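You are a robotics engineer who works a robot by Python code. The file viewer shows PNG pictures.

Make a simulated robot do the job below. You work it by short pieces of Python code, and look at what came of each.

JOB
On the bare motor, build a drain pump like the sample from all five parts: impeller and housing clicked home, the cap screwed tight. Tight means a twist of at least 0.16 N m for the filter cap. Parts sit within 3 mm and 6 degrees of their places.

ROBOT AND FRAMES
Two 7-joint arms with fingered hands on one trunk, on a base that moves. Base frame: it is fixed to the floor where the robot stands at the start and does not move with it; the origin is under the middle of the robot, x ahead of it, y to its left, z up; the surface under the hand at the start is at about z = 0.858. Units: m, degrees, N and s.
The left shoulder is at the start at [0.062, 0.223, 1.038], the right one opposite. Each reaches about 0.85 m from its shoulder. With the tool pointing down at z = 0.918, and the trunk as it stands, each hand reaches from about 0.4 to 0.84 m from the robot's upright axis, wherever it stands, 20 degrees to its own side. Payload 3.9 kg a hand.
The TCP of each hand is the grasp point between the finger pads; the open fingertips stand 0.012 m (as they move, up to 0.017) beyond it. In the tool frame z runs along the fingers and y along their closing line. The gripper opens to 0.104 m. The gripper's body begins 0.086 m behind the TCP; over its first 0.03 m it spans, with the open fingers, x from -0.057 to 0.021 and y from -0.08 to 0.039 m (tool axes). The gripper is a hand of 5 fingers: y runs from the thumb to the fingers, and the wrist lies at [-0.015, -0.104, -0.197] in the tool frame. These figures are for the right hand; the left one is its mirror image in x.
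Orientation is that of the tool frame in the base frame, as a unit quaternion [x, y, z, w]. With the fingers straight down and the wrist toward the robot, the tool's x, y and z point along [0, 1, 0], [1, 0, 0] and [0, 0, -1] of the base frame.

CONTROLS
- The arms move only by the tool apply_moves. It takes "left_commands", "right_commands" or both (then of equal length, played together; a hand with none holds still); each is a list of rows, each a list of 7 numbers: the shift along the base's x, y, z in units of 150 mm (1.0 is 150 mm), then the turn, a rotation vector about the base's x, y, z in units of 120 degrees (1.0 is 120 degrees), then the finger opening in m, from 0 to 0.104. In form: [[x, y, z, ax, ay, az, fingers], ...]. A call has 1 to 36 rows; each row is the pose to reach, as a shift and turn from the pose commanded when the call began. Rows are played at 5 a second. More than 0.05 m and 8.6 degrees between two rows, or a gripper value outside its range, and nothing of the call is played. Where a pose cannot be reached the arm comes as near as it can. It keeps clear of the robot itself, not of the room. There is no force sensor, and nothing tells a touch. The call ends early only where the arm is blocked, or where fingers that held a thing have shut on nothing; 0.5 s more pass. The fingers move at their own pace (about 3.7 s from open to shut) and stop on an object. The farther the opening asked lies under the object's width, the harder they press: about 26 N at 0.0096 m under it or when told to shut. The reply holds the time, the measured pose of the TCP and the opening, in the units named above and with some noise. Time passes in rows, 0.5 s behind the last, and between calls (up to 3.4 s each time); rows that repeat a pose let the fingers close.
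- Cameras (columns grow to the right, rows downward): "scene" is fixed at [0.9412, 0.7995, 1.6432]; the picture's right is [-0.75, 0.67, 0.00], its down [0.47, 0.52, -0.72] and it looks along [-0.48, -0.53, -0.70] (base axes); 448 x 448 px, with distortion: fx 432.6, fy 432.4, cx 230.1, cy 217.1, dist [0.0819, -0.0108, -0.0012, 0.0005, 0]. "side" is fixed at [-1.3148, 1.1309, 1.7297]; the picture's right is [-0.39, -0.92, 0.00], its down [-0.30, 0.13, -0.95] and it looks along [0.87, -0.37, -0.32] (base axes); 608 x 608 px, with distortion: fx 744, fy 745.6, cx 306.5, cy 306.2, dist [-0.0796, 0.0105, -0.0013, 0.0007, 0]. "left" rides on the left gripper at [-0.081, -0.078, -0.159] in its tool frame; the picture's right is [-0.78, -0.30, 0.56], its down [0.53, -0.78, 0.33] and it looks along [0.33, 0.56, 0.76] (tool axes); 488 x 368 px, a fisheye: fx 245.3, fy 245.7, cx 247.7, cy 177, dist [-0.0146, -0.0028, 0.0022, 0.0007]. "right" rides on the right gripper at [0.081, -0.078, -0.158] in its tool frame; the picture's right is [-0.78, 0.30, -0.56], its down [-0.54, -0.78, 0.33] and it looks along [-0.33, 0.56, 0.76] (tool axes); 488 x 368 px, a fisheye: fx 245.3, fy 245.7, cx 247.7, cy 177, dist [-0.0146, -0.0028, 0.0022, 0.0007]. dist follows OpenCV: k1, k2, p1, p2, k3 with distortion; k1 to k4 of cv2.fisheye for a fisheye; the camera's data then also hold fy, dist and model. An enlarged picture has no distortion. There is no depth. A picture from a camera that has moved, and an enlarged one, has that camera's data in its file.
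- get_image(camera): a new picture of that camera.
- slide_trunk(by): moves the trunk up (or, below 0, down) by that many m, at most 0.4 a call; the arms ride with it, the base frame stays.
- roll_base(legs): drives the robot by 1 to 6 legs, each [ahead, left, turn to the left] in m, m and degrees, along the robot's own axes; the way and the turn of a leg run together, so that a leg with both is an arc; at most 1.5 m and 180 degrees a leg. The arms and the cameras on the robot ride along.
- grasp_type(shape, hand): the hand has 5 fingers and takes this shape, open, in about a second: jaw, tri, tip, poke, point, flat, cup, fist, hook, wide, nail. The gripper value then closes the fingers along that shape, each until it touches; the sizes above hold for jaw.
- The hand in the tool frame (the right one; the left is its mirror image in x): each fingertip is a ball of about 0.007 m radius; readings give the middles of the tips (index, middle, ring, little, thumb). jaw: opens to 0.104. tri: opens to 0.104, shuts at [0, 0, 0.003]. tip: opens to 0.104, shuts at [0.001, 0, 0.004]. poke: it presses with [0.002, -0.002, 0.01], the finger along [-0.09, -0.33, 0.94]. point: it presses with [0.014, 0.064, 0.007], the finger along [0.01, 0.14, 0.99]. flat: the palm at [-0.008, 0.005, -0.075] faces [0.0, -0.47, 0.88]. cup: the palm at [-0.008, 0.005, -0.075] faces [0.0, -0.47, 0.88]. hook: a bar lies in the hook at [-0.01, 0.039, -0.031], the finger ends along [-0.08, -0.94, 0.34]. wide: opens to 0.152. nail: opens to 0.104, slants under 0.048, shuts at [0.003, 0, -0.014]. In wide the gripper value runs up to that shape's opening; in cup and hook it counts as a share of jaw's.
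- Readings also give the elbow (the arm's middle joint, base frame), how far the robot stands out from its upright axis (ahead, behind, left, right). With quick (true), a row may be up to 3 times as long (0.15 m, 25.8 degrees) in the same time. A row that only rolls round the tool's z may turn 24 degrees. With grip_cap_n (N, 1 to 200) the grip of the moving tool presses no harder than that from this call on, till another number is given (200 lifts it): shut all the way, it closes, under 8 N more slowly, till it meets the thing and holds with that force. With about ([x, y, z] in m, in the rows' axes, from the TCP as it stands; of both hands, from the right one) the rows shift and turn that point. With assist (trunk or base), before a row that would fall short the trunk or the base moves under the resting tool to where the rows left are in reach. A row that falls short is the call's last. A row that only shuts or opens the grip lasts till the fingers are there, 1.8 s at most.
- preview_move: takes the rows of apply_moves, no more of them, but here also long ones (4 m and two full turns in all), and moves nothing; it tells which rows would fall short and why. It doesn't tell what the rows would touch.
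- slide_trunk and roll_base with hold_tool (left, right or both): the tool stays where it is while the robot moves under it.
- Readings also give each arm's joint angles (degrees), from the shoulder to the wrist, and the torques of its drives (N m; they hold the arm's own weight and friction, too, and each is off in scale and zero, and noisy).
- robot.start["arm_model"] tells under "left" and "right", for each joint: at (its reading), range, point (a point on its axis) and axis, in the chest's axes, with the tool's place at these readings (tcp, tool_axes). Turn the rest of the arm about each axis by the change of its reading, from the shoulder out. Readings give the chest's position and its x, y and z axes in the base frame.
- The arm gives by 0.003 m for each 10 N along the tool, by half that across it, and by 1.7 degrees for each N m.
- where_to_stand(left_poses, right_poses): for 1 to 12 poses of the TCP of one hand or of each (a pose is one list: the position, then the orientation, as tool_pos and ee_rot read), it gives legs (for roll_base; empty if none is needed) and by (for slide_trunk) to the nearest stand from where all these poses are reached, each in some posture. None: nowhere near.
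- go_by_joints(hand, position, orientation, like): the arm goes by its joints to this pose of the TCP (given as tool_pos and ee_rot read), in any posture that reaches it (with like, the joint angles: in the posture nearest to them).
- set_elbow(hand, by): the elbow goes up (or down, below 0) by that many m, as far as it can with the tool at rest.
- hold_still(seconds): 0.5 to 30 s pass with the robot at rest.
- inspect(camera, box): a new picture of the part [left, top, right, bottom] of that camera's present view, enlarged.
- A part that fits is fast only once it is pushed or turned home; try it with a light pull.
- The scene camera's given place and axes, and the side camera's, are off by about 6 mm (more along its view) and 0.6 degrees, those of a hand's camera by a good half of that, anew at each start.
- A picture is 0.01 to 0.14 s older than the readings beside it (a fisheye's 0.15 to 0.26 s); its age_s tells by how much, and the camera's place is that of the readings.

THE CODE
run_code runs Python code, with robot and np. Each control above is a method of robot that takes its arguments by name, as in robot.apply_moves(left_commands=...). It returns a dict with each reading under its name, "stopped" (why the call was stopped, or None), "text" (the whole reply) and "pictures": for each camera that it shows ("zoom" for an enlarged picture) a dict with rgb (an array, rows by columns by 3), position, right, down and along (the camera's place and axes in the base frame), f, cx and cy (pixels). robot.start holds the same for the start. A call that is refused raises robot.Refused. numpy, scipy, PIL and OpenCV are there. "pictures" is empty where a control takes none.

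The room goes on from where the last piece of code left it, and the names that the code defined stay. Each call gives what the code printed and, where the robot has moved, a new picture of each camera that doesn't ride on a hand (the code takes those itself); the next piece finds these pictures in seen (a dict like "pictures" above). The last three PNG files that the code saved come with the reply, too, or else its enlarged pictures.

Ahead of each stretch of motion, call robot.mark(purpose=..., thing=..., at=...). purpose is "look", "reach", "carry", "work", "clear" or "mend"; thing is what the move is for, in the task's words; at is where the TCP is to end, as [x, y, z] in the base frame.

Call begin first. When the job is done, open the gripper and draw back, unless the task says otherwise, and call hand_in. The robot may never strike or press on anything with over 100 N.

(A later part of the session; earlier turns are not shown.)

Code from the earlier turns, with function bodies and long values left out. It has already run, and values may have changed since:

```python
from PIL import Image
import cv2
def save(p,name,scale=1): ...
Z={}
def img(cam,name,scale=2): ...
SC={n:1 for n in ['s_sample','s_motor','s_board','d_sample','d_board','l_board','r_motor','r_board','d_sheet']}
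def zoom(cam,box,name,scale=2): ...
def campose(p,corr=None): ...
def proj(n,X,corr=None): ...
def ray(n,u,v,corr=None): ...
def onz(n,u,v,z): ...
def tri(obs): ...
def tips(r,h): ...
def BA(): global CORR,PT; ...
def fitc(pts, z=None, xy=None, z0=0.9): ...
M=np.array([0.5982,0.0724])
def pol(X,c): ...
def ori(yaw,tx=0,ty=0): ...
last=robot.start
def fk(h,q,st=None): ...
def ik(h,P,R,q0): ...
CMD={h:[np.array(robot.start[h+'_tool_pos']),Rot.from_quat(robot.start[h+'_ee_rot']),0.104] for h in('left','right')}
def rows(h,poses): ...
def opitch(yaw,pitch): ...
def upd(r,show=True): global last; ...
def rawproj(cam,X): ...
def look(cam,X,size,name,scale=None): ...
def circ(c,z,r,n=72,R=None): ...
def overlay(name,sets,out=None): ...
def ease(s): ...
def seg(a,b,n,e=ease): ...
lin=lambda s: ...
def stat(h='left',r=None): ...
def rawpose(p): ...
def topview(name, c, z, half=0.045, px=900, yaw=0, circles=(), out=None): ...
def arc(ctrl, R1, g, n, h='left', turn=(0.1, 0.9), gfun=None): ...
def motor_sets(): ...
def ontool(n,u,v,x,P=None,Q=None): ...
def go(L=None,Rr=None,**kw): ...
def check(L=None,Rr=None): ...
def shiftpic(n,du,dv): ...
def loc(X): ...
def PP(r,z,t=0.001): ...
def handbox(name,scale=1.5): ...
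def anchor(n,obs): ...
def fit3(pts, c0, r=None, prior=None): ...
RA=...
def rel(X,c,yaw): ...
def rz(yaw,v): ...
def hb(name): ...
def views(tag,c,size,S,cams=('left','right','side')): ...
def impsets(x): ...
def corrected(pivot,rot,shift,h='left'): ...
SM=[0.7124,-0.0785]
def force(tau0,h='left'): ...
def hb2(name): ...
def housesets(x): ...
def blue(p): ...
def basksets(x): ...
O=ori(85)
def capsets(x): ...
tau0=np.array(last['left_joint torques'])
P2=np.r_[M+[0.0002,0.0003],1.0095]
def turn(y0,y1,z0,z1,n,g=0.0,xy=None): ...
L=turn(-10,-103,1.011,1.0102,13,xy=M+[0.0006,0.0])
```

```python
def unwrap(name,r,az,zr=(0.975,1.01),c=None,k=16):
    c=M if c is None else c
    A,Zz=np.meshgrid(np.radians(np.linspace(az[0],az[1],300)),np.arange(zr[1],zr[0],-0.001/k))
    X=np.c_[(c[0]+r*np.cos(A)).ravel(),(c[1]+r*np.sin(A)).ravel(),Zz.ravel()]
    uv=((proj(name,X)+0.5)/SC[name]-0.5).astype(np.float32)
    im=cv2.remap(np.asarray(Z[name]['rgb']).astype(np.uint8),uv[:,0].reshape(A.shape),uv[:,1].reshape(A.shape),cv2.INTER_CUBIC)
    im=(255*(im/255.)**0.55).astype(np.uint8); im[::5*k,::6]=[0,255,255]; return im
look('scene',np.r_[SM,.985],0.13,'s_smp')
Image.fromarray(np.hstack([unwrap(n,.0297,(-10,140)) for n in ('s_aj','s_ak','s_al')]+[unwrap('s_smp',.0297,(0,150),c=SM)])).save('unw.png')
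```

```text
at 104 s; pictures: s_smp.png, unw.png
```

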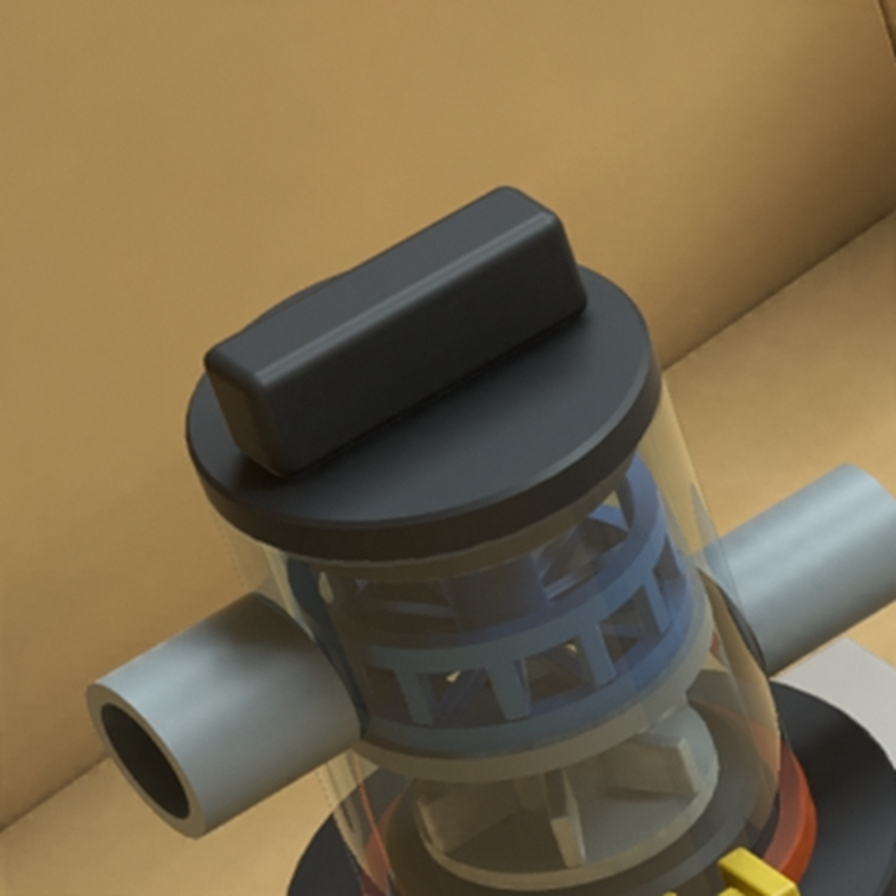

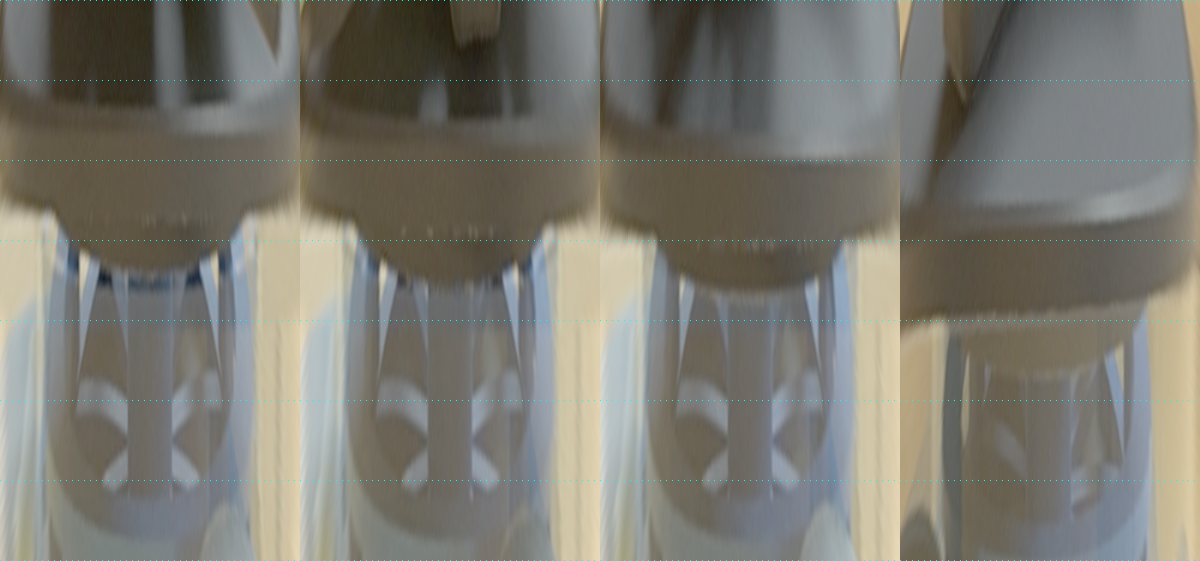

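```python
def rows(h,poses):
    p0,r0,_=CMD[h]; out=[]; prev=np.zeros(3)
    for p,r,g in poses:
        v=np.degrees((r*r0.inv()).as_rotvec()); n=np.linalg.norm(v)
        if n>1e-6:
            w=v*(n-360)/n
            if np.linalg.norm(w-prev)<np.linalg.norm(v-prev): v=w
        prev=v; out.append([float(a) for a in np.r_[(np.array(p)-p0)/0.15,v/120,g]])
    return out
XY=M+[0.0005,0.0]
def regrip(y0,y1,zn):
    zu=zn+0.023; g=0.022
    L=[(np.r_[XY,zn-.001],ori(y0),g),(np.r_[XY,zn],ori(y0),g),(np.r_[XY,zn+.003],ori(y0),g),(np.r_[XY,zn+.014],ori(y0),g),(np.r_[XY,zu],ori(y0+2),g)]
    n=max(4,int(np.ceil(abs(y1-y0)/17))+2)
    L+=turn(y0+2,y1-1,zu,zu,n,g,XY)
    L+=[(np.r_[XY,zn+.016],ori(y1),g),(np.r_[XY,zn+.006],ori(y1),g),(np.r_[XY,zn],ori(y1),g),(np.r_[XY,zn],ori(y1),0.0)]
    return L
robot.mark(purpose='reach',thing='filter cap',at=[float(XY[0]),float(XY[1]),1.0138])
L=regrip(-103,77,1.0138); check(L); go(L); hb('l_am0')
assert 0.005<last['left_grip_width']<0.012
robot.mark(purpose='work',thing='filter cap',at=[float(XY[0]),float(XY[1]),1.011])
L=turn(77,-103,1.0125,1.0098,19,xy=XY); check(L); go(L); hb('l_am1')
look('scene',np.r_[M,.975],0.15,'s_am')
Image.fromarray(np.hstack([np.asarray(Z[n]['rgb']) for n in ('l_am0','l_am1')]).astype(np.uint8)).save('hh.png')
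Image.fromarray(np.hstack([unwrap(n,.0297,(-10,140)) for n in ('s_aj','s_al','s_am')])).save('unw.png')
```

```text
** left joints allow a turn about the tool's z of [190.0, -20.0]
t 110.3 left pos [0.5979 0.0737 1.0142] err mm [-0.8  1.3  0.4] rot err [ 0.03  0.23 -0.21] grip 0.0074
 tips tool [[-0.0096, 0.0107, 0.0039], [0.009, 0.011, 0.0041], [0.0002, -0.0125, 0.0024]]
 tips base [[0.6097, 0.0819, 1.0103], [0.5916, 0.0865, 1.0101], [0.5948, 0.0616, 1.0118]]
 q [129.8, -1.5, -111.1, 53.3, 94.5, -112.6, 119.6] tau [19.44, 1.5, 4.58, -3.34, -0.33, -0.26, 0.13]
** left joints allow a turn about the tool's z of [20.0, -200.0]
t 114.5 left pos [0.5975 0.0718 1.0114] err mm [-1.2 -0.6  1.6] rot err [-0.39 -0.42 -0.21] grip 0.0082
 tips tool [[-0.0096, 0.0107, 0.0039], [0.009, 0.011, 0.0041], [0.0014, -0.0119, 0.0033]]
 tips base [[0.5857, 0.0636, 1.0075], [0.6038, 0.059, 1.0074], [0.6016, 0.083, 1.0081]]
 q [112.5, 16.2, -76.4, 45.0, 121.8, -96.1, -65.6] tau [17.8, 0.1, 3.84, -0.45, 0.03, -0.68, 0.08]
at 115 s; pictures: scene, side, s_am.png, hh.png, unw.png
```

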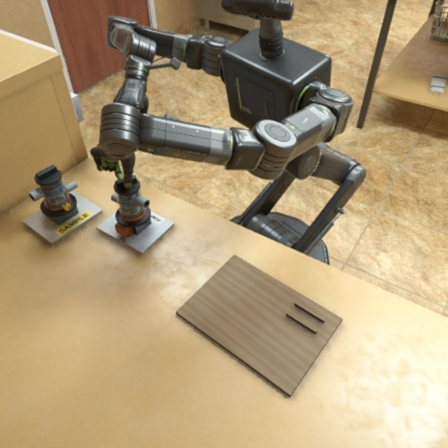

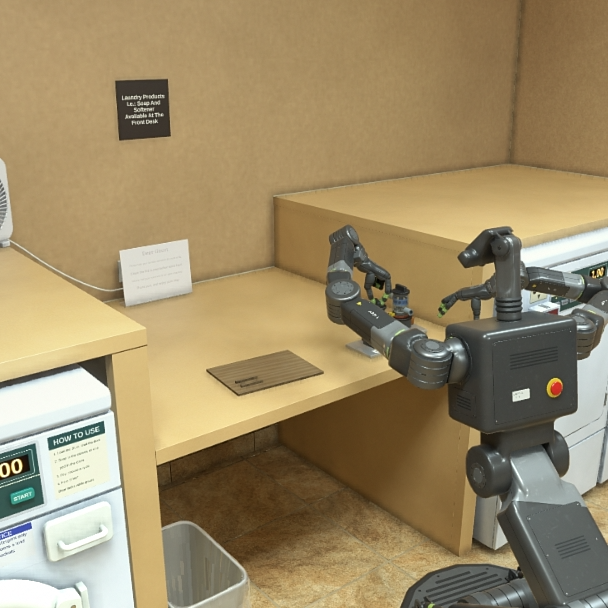

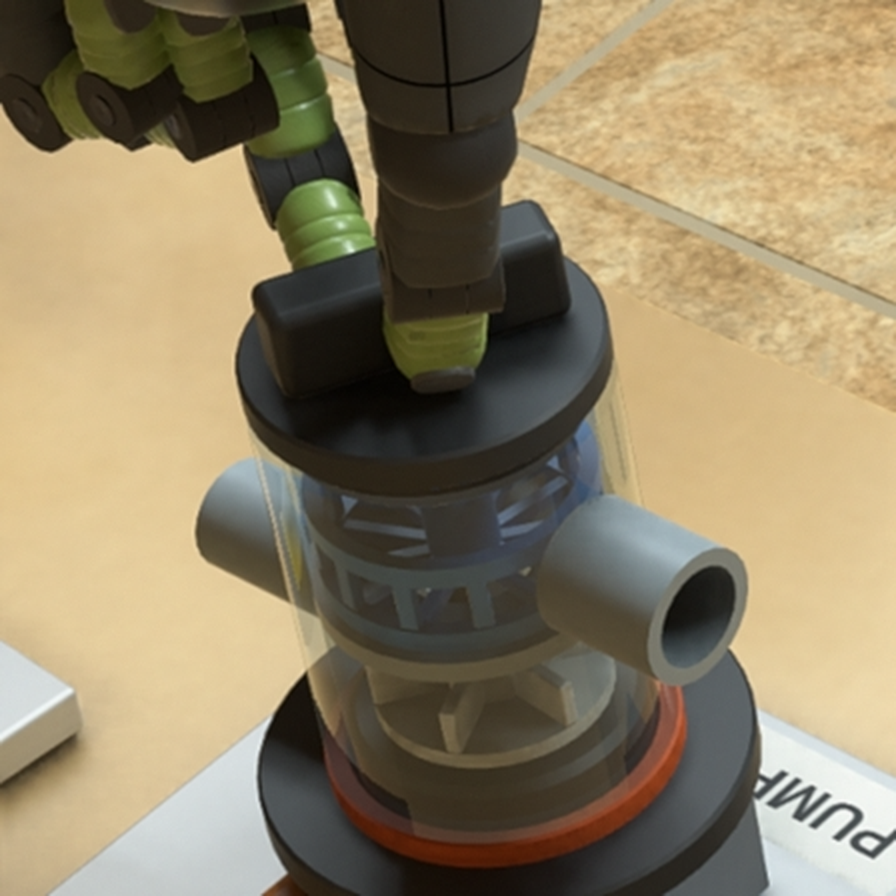

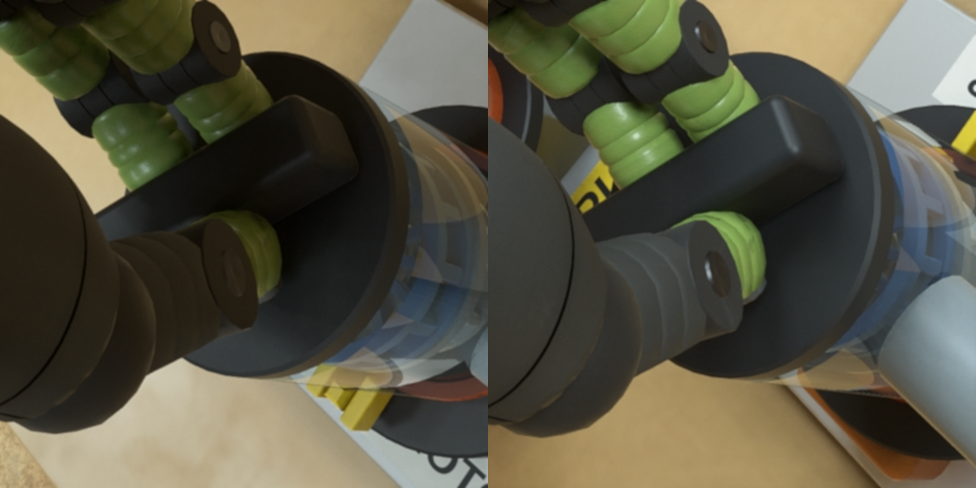

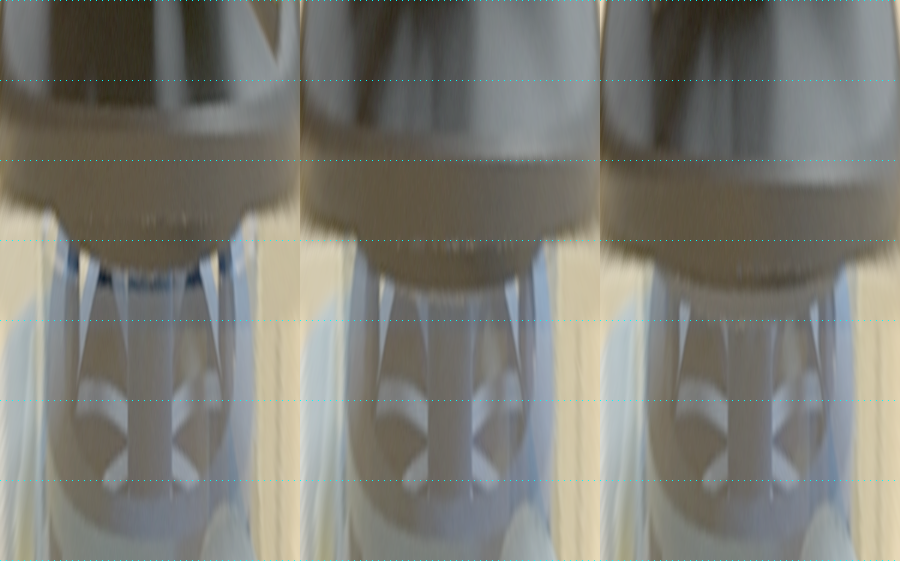

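```python
robot.mark(purpose='reach',thing='filter cap',at=[float(XY[0]),float(XY[1]),1.0123])
L=regrip(-103,77,1.0123); check(L); go(L); hb('l_an0')
assert 0.005<last['left_grip_width']<0.012
robot.mark(purpose='work',thing='filter cap',at=[float(XY[0]),float(XY[1]),1.0095])
L=turn(77,-103,1.0113,1.0088,19,xy=XY); check(L); go(L); hb('l_an1')
look('scene',np.r_[M,.975],0.15,'s_an'); look('right',np.r_[M,.975],0.15,'r_an')
Image.fromarray(np.hstack([np.asarray(Z[n]['rgb']) for n in ('l_an0','l_an1')]).astype(np.uint8)).save('hh.png')
Image.fromarray(np.hstack([unwrap(n,.0297,(-10,140)) for n in ('s_al','s_am','s_an')])).save('unw.png')
```

```text
** left joints allow a turn about the tool's z of [200.0, -20.0]
t 120.6 left pos [0.596  0.0736 1.0119] err mm [-2.7  1.2 -0.4] rot err [ 0.11 -0.01 -0.21] grip 0.0056
 tips tool [[-0.0087, 0.0102, 0.0041], [0.009, 0.011, 0.0041], [-0.0007, -0.0133, 0.003]]
 tips base [[0.6068, 0.0815, 1.0078], [0.5898, 0.0864, 1.0078], [0.5936, 0.0605, 1.0089]]
 q [130.5, -1.0, -112.2, 55.0, 95.7, -111.8, 120.9] tau [18.05, 0.3, 4.69, -3.41, -0.05, -0.07, 0.05]
** left joints allow a turn about the tool's z of [20.0, -200.0]
t 124.9 left pos [0.5982 0.0721 1.0101] err mm [-0.5 -0.3  1.3] rot err [-0.6  -0.16 -0.1 ] grip 0.0056
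 tips tool [[-0.0087, 0.0102, 0.0041], [0.0086, 0.0102, 0.0041], [-0.0007, -0.0133, 0.003]]
 tips base [[0.5874, 0.0641, 1.0061], [0.6043, 0.0602, 1.0061], [0.6005, 0.0852, 1.007]]
 q [112.8, 16.3, -78.9, 44.6, 124.0, -95.1, -66.4] tau [18.83, 0.17, 4.74, -0.46, 0.44, -0.02, 0.08]
at 125 s; pictures: scene, side, r_an.png, hh.png, unw.png
```

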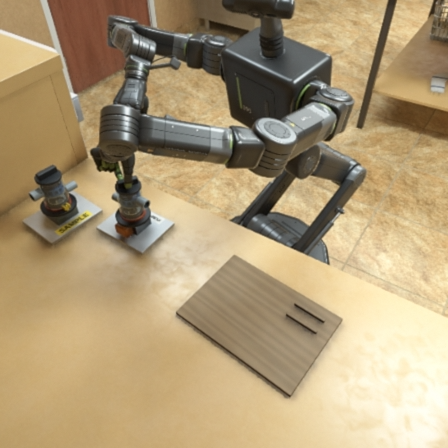

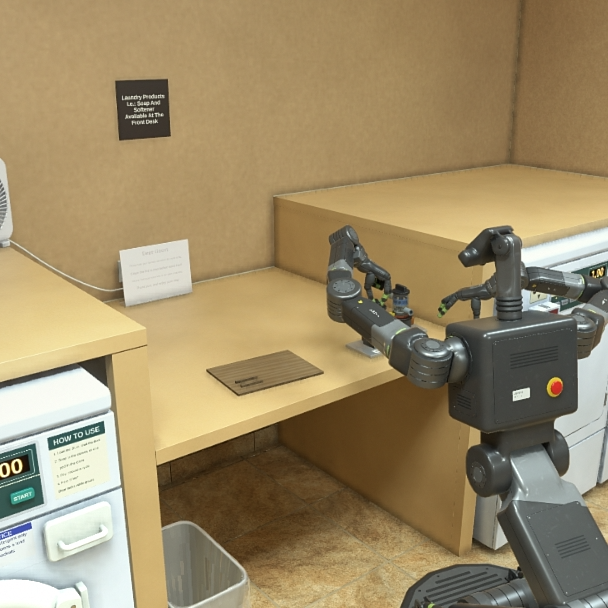

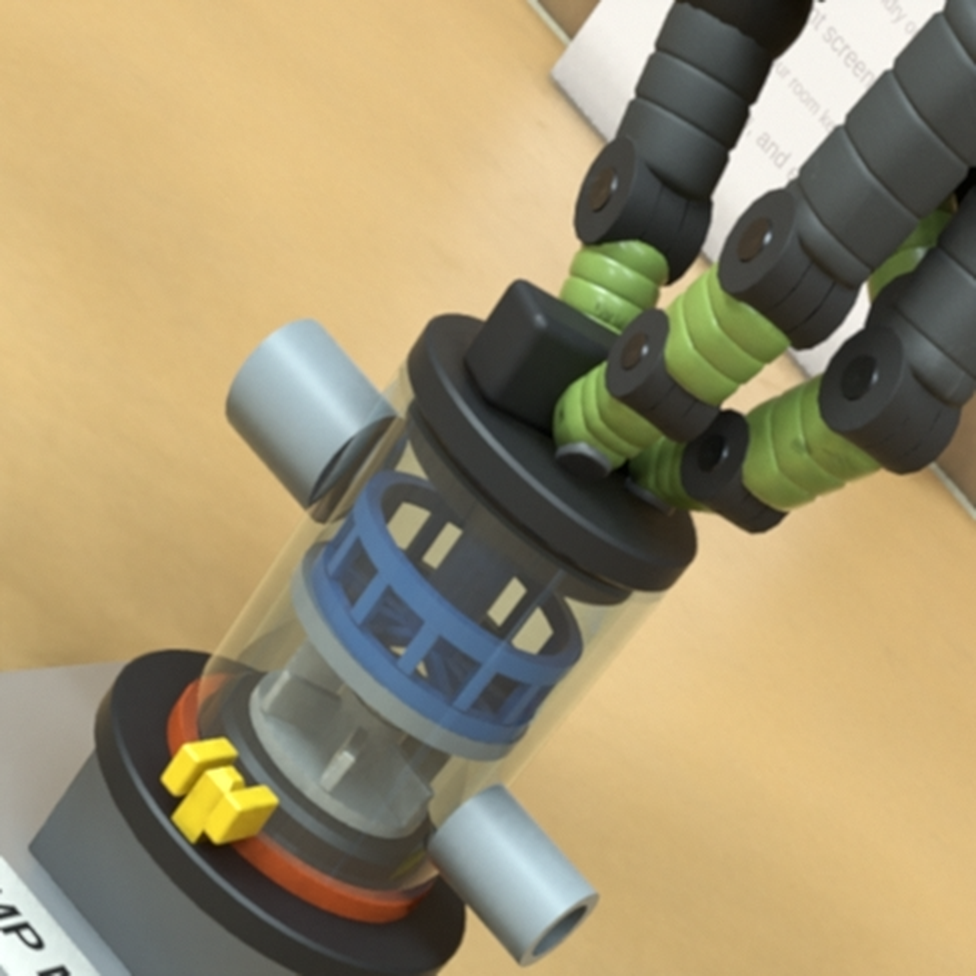

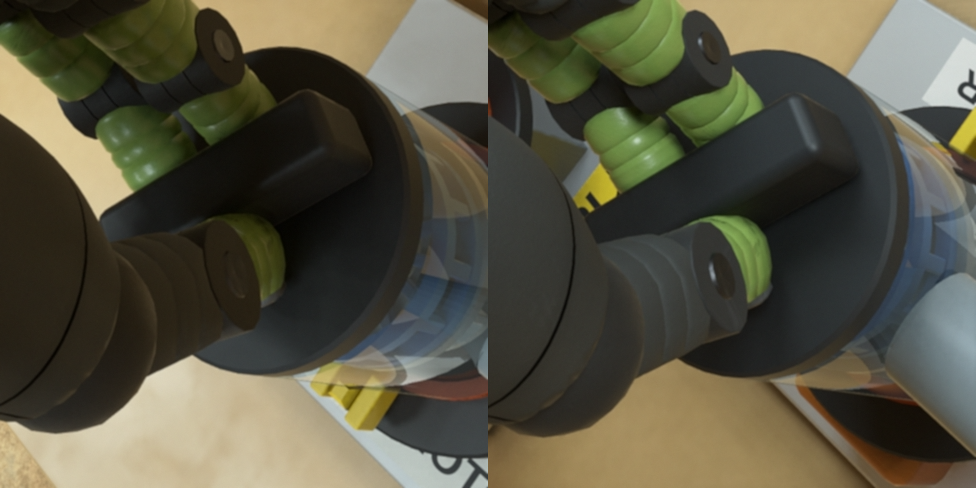

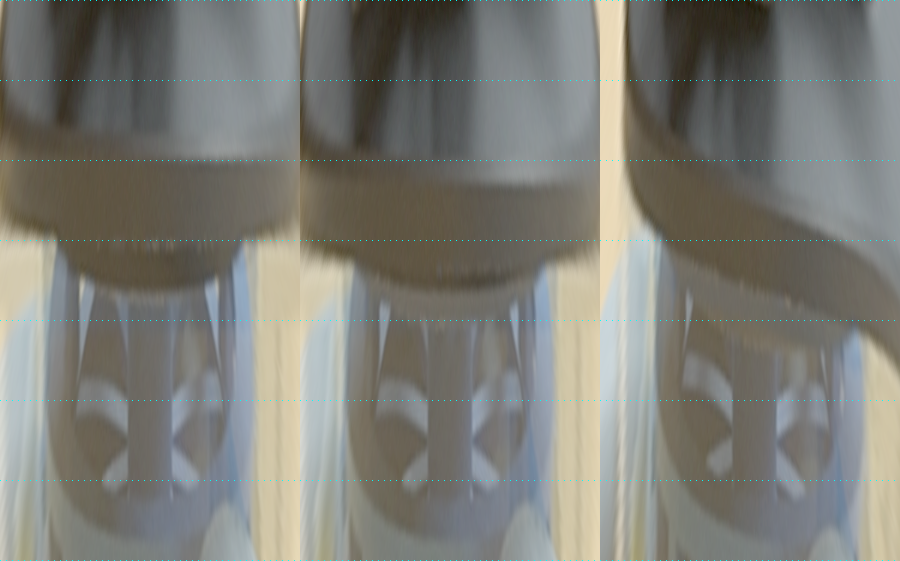

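```python
S=housesets(np.r_[M,.9148,0,0])+[circ(M,.9098,.0418)]
overlay('s_an',S)
look('right',np.r_[M,.925],0.10,'r_ao')
look('scene',np.r_[M,.89],0.2,'s_ao'); overlay('s_ao',[np.array([PT[k] for k in ('Ptl','Pbl')]),circ(M,.9098,.0418)])
```

```text
at 125 s; pictures: s_an.png, r_ao.png, s_ao.png
```

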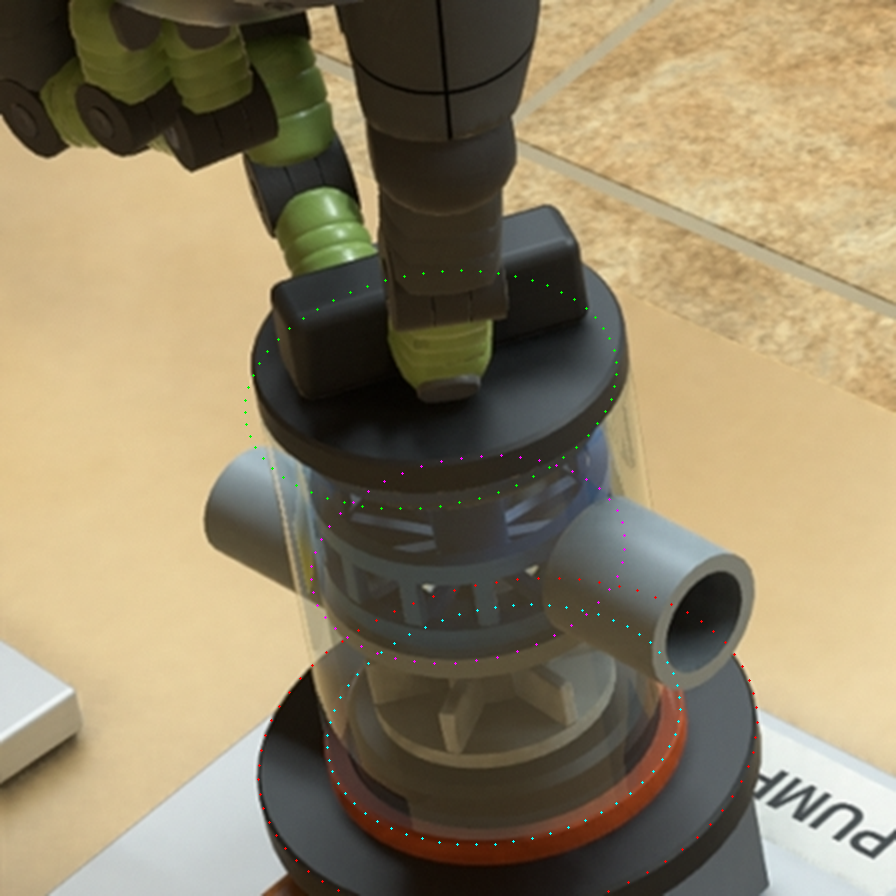

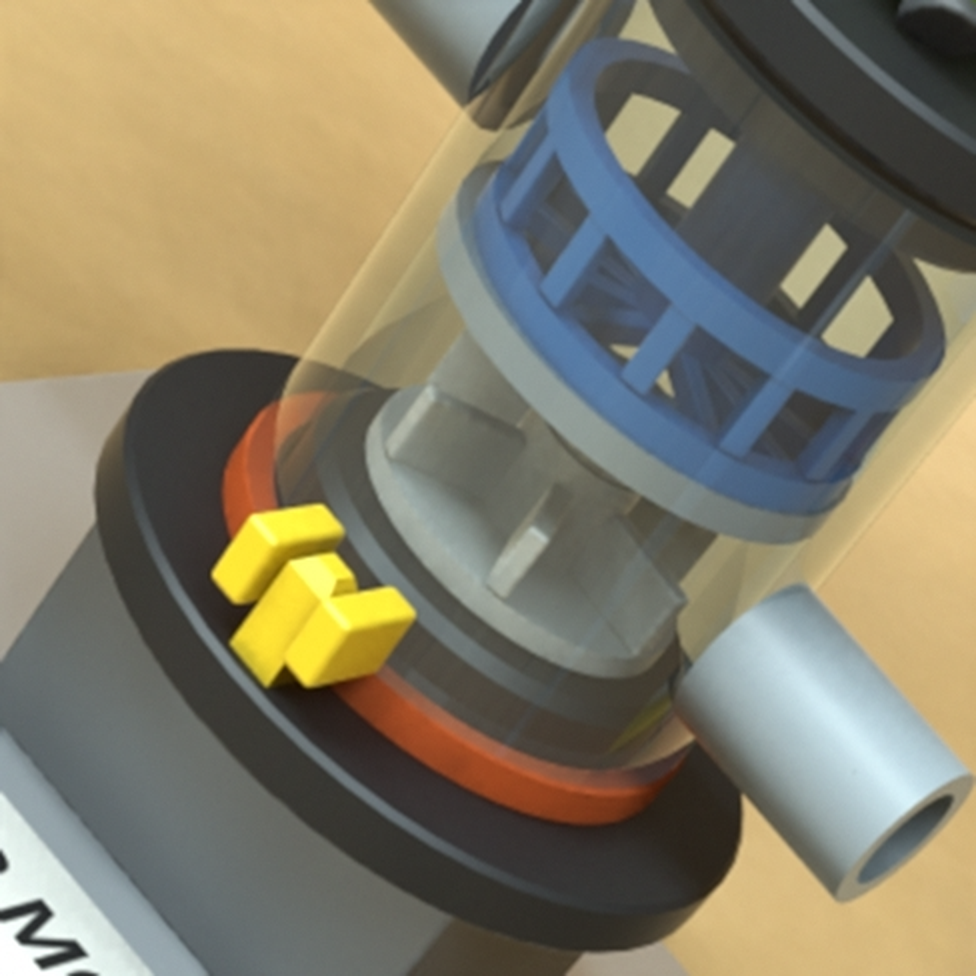

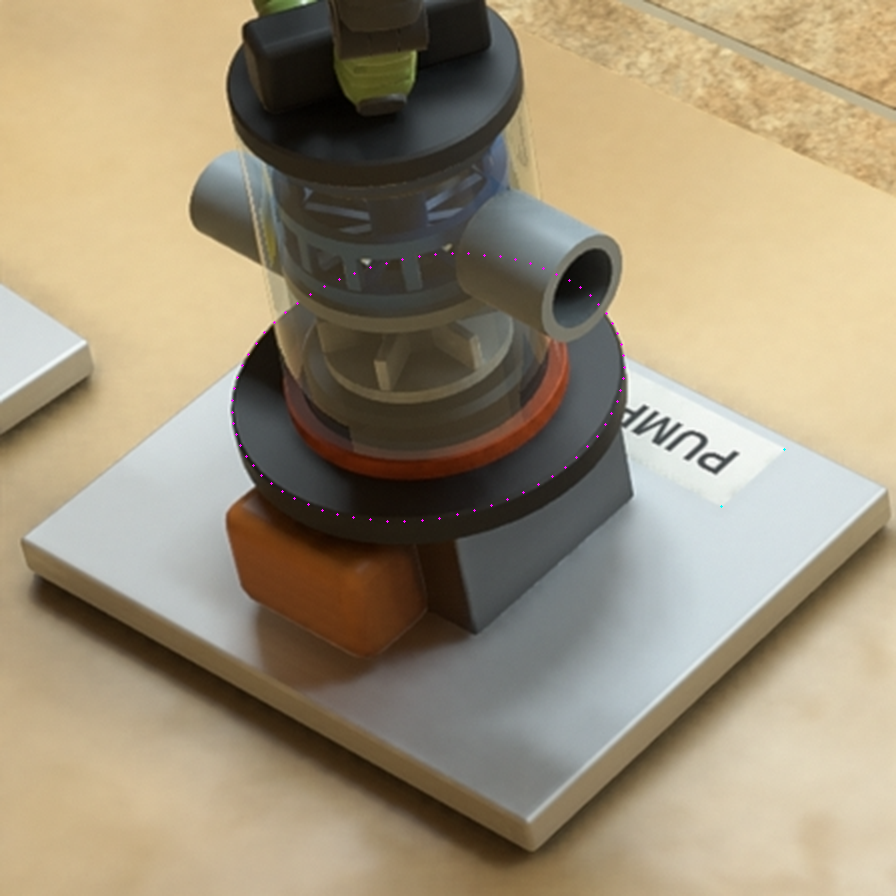

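```python
anchor('r_an',[(RA['blockL'],29,846),(RA['lugL'],172,820),(RA['lugR'],196,843),(RA['lugT'],232,766)])
x=fit3([('s_an',[(251,370),(400,464),(625,312),(540,425),(300,444)],.0297,-.0005),('s_an',[(410,492),(320,476),(540,458)],.0297,-.006),('r_an',[(457,313),(696,535)],.0297,-.0005),('r_an',[(408,370),(655,591),(540,535)],.0297,-.006)],np.r_[M,.997],prior=1)
anchor('r_al',[(RA['blockL'],26,849),(RA['lugL'],170,821),(RA['lugR'],194,844),(RA['lugT'],231,768)])
x0=fit3([('s_al',[(234,360),(400,454),(610,305),(540,410),(300,438)],.0297,-.0005),('r_al',[(468,308),(711,537)],.0297,-.0005),('r_al',[(427,355),(672,591)],.0297,-.006)],np.r_[M,1.0],prior=1)
Image.fromarray(np.hstack([np.asarray(Z[n]['rgb'])[330:460,270:430] for n in ('l_am0','l_an0')]).astype(np.uint8)).resize((1280,520),Image.LANCZOS).save('hh.png')
```

```text
r_an shift [10.5  7.5] [[-0.0, -2.7], [0.5, 1.0], [0.1, -0.2], [-0.6, 1.9]]
centre [0.5955 0.0724 0.9978] off M mm [-2.73  0.02] tilt rotvec deg [-0.4  0.6] res [-1.3 -1.   0.8 -6.9  3.2  0.9  2.5 -3.2 -1.1  0.1  1.9 -8.1  0.3 -0.4  0.6]
r_al shift [9.  9.4] [[-1.0, -1.4], [0.5, 0.3], [0.1, -0.9], [0.4, 2.1]]
centre [0.5969 0.071  1.0007] off M mm [-1.33 -1.41] tilt rotvec deg [-1.4  2.1] res [ 0.8 -0.4  0.2 -1.4  0.7 -0.6 -1.8  0.8 -2.3 -1.4  2.1]
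at 125 s; pictures: hh.png
```

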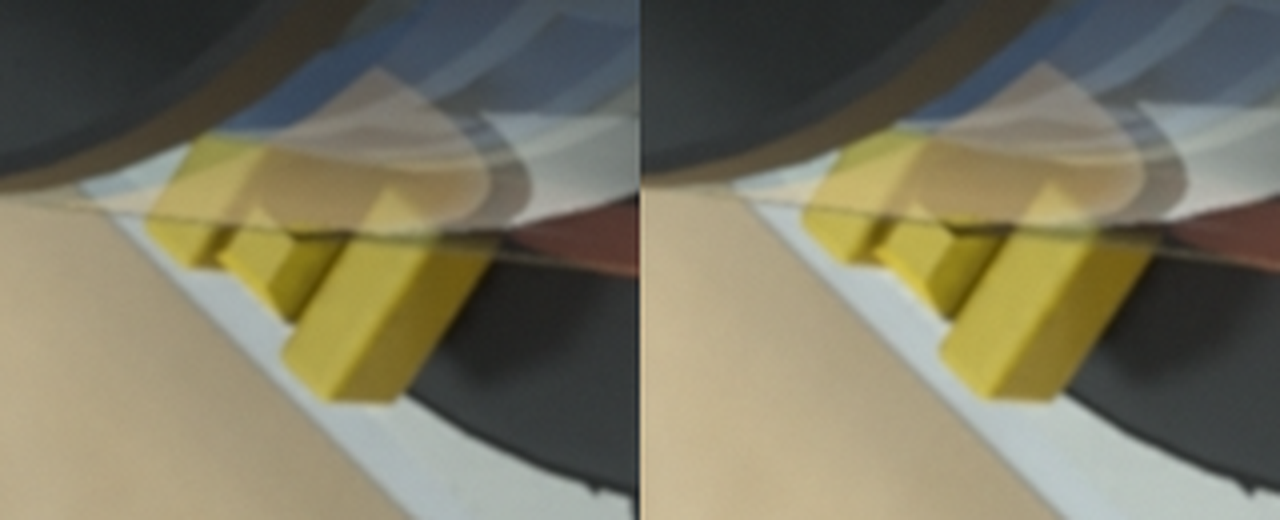

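```python
XY2=XY+[0.0022,0.0]; O=ori(-101.5); zn=1.0108
robot.mark(purpose='mend',thing='housing',at=[float(XY2[0]),float(XY2[1]),zn])
go([(np.r_[XY2,zn],ori(-102.5),0.0)]+seg((np.r_[XY2,zn],ori(-102.5)),(np.r_[XY2,zn+.0065],O,0.0),3))
tau0=np.array(last['left_joint torques'])
views('ap',np.r_[M,.96],0.15,housesets(np.r_[M,.9213,0,0]),cams=('scene','right'))
```

```text
** left joints allow a turn about the tool's z of [10.0, -190.0]
t 126.0 left pos [0.5995 0.074  1.017 ] err mm [-1.4  1.6 -0.3] rot err [ 0.13  0.1  -0.09] grip 0.0053
 tips tool [[-0.0093, 0.0093, 0.0051], [0.0086, 0.0102, 0.0041], [-0.0007, -0.0133, 0.003]]
 tips base [[0.5885, 0.0668, 1.0119], [0.6059, 0.0623, 1.0129], [0.6015, 0.0872, 1.014]]
 q [113.6, 15.9, -78.9, 43.8, 123.5, -95.5, -65.0] tau [21.59, 0.01, 5.71, -0.11, 0.74, 0.4, 0.18]
at 126 s; pictures: scene, side, s_ap.png, r_ap.png
```

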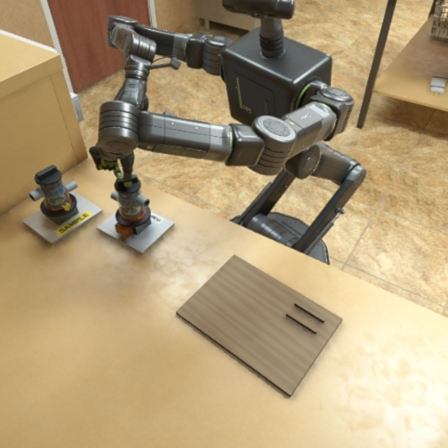

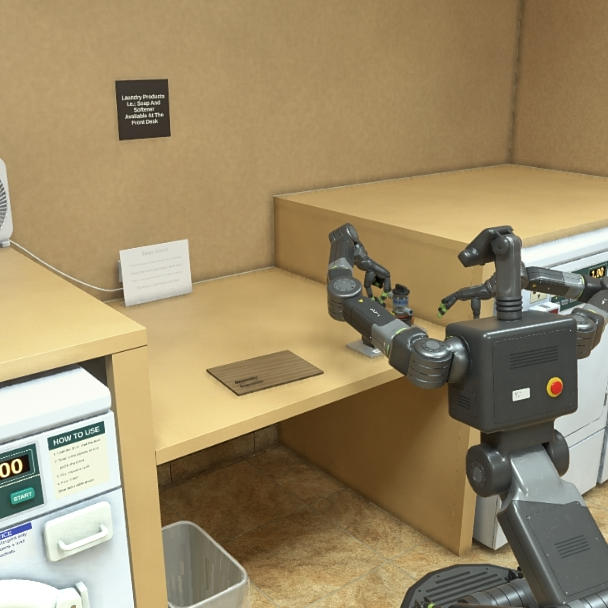

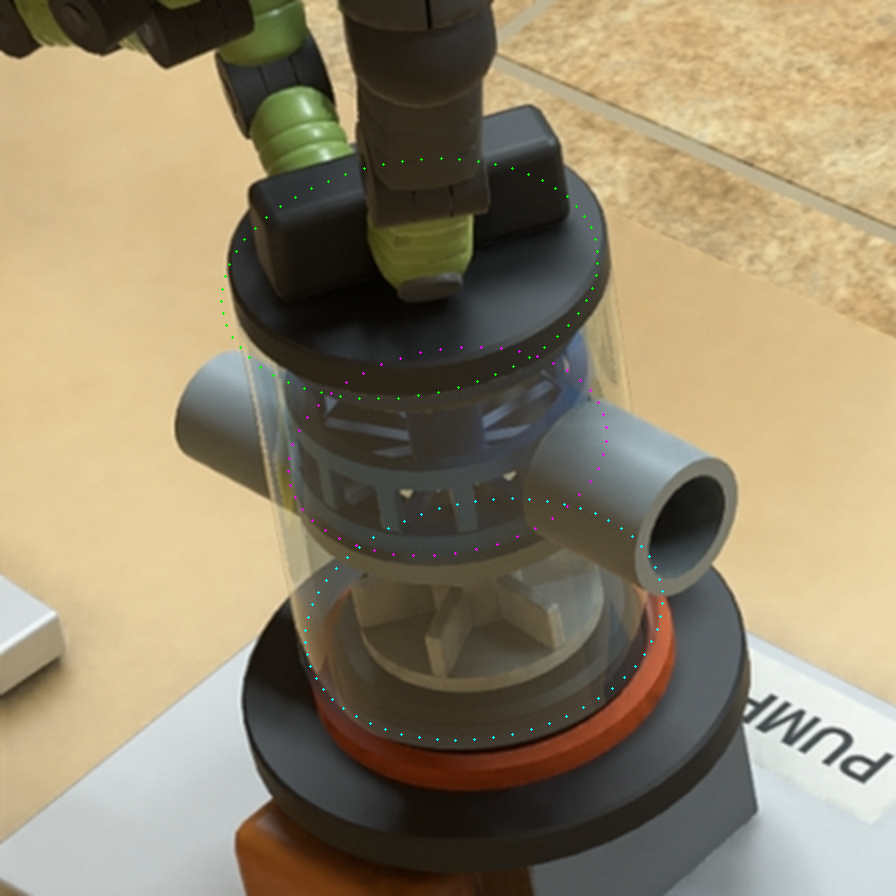

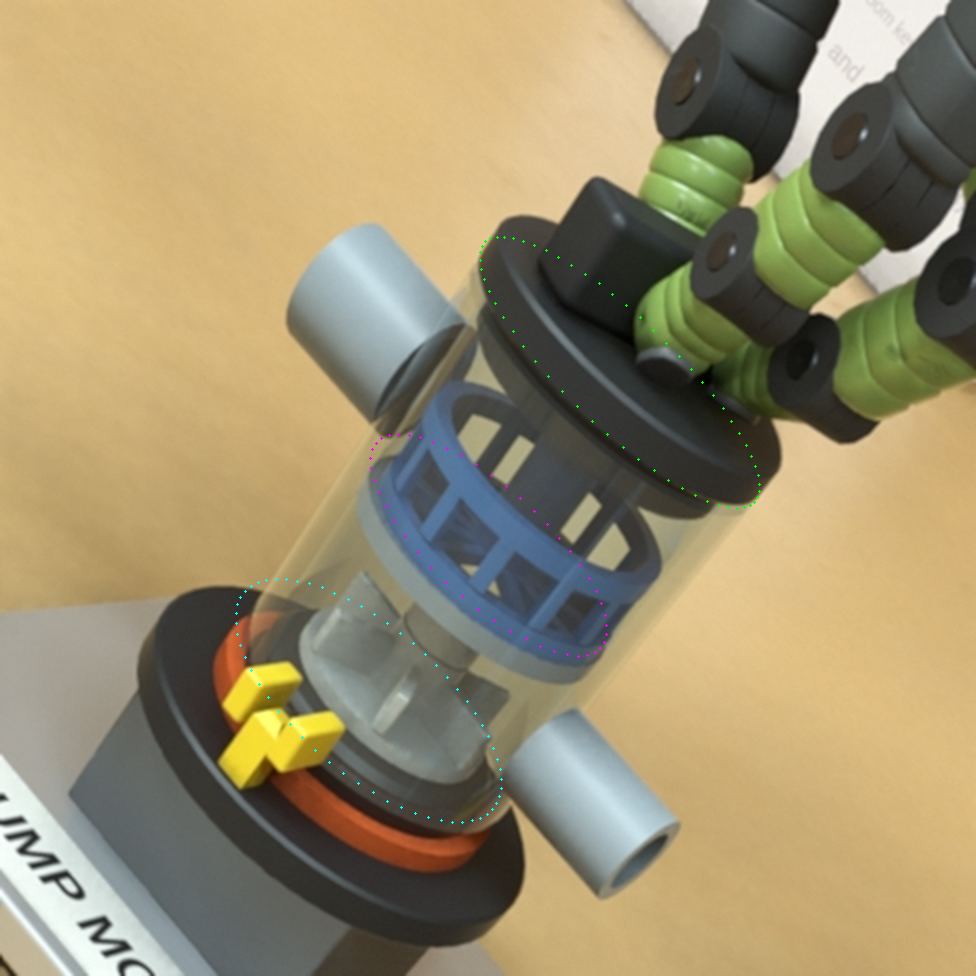

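```python
XY2=XY2+[0.0009,-0.0007]
a=(np.r_[XY2,zn+.005],O,0.0)
go([a]+seg(a,(np.r_[XY2,zn-.009],O,0.0),7)); force(tau0)
views('aq',np.r_[M,.96],0.15,housesets(np.r_[M,.9148,0,0]),cams=('scene','right'))
```

```text
** left joints allow a turn about the tool's z of [20.0, -200.0]
t 127.7 left pos [0.6001 0.0712 1.0105] err mm [-1.7 -0.5  8.7] rot err [-0.35 -0.08 -0.09] grip 0.0054
 tips tool [[-0.0093, 0.0093, 0.0051], [0.0086, 0.0102, 0.0041], [-0.0007, -0.0133, 0.003]]
 tips base [[0.5891, 0.0639, 1.0054], [0.6065, 0.0595, 1.0065], [0.6021, 0.0844, 1.0074]]
 q [112.5, 16.1, -78.5, 44.3, 123.0, -94.5, -65.3] tau [13.44, -0.4, 1.47, -0.57, -0.81, -0.79, -0.06]
force by hand [ -1.6   2.3 -14.7] dtau [-8.15 -0.41 -4.24 -0.46 -1.55 -1.19 -0.24]
at 128 s; pictures: scene, side, s_aq.png, r_aq.png
```

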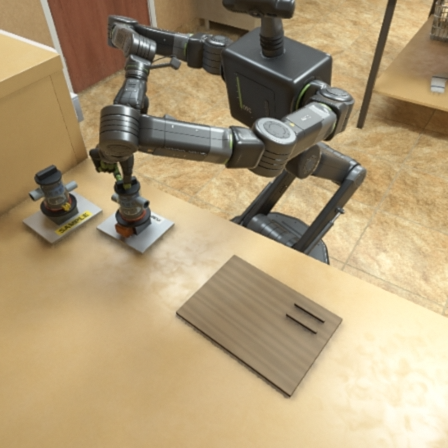

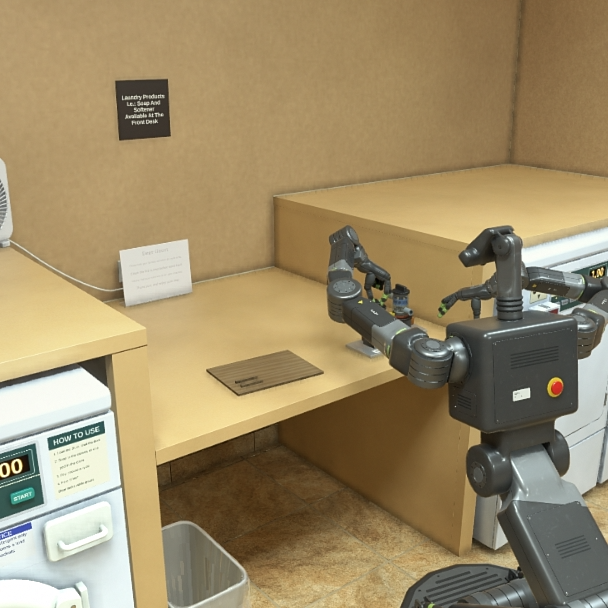

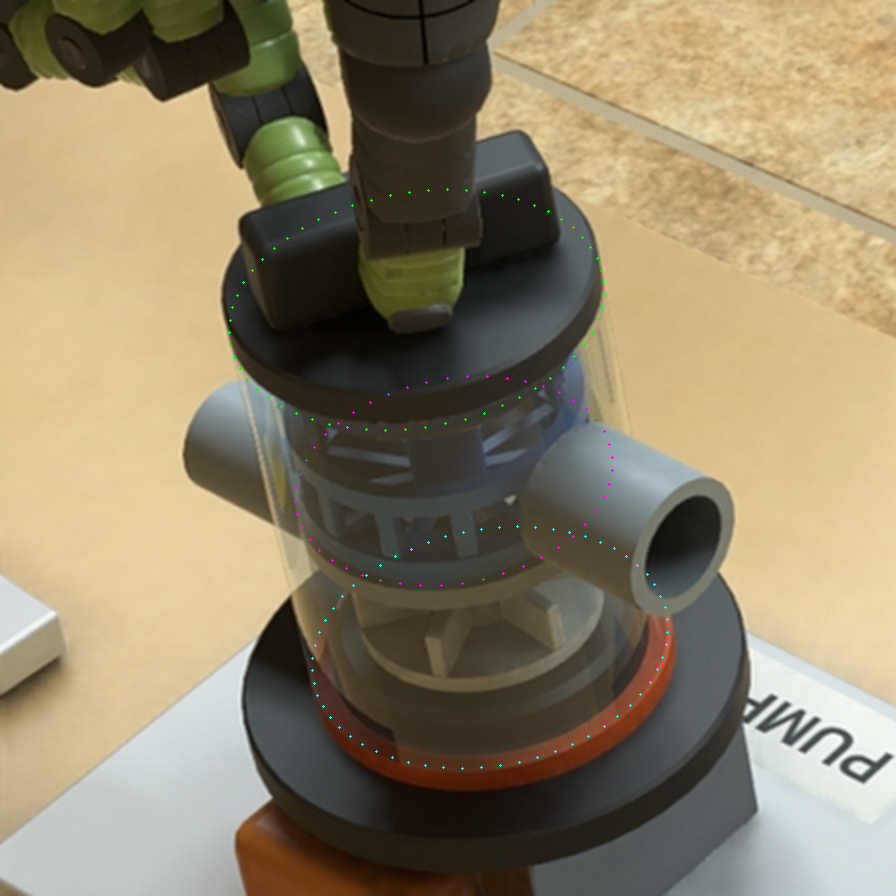

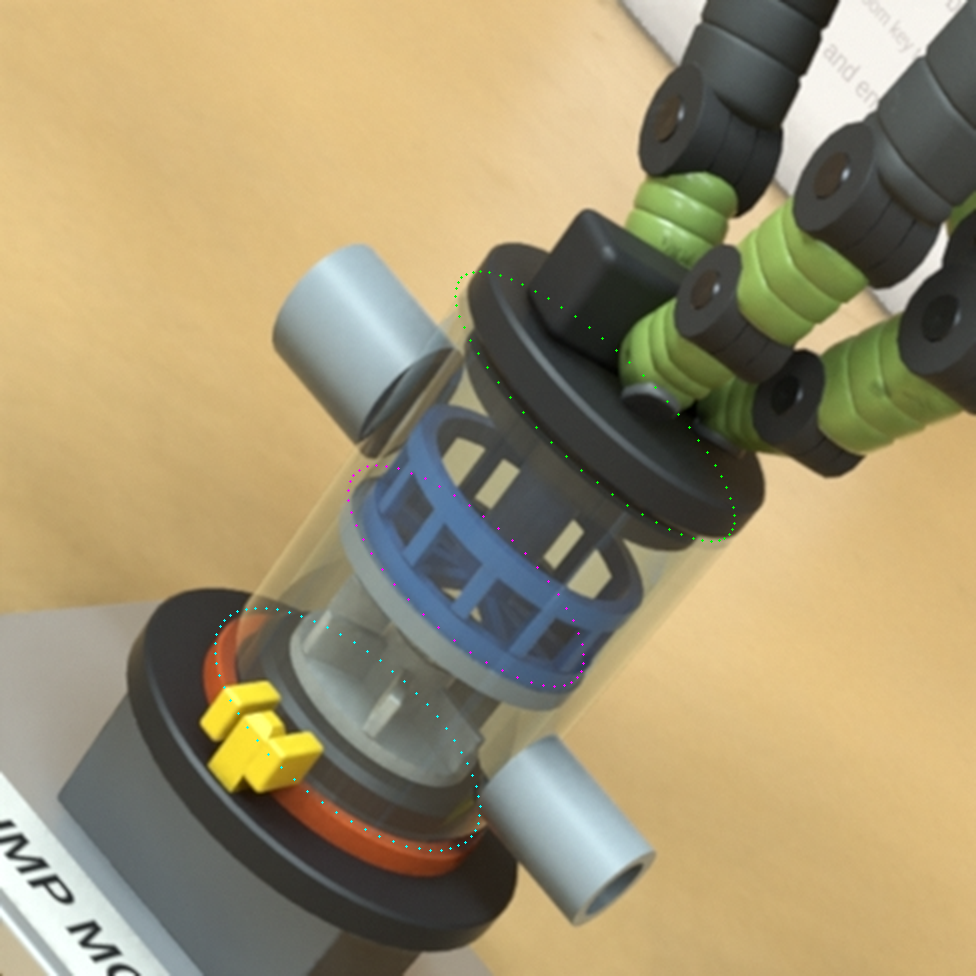

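```python
go(seg(CMD['left'],(np.r_[XY2+[-.0003,.0003],zn-.014],ori(-101),0.0),3),grip_cap_n=16); force(tau0)
views('ar',np.r_[M,.96],0.15,housesets(np.r_[M,.9148,0,0]),cams=('scene','right'))
```

```text
** left joints allow a turn about the tool's z of [20.0, -200.0]
t 128.7 left pos [0.5997 0.071  1.0101] err mm [-1.8 -1.  13.3] rot err [-0.36 -0.2   0.09] grip 0.0064
 tips tool [[-0.0089, 0.0096, 0.0035], [0.0075, 0.0095, 0.0036], [0.0012, -0.013, 0.0035]]
 tips base [[0.5892, 0.0632, 1.0066], [0.6053, 0.0602, 1.0066], [0.6034, 0.0835, 1.0065]]
 q [112.3, 16.4, -78.3, 44.9, 122.8, -93.9, -64.6] tau [8.17, -0.73, -1.66, 0.57, -1.48, -1.13, 0.0]
force by hand [ -2.8   1.  -24.8] dtau [-13.42  -0.74  -7.37   0.68  -2.22  -1.53  -0.18]
at 129 s; pictures: scene, side, s_ar.png, r_ar.png
```

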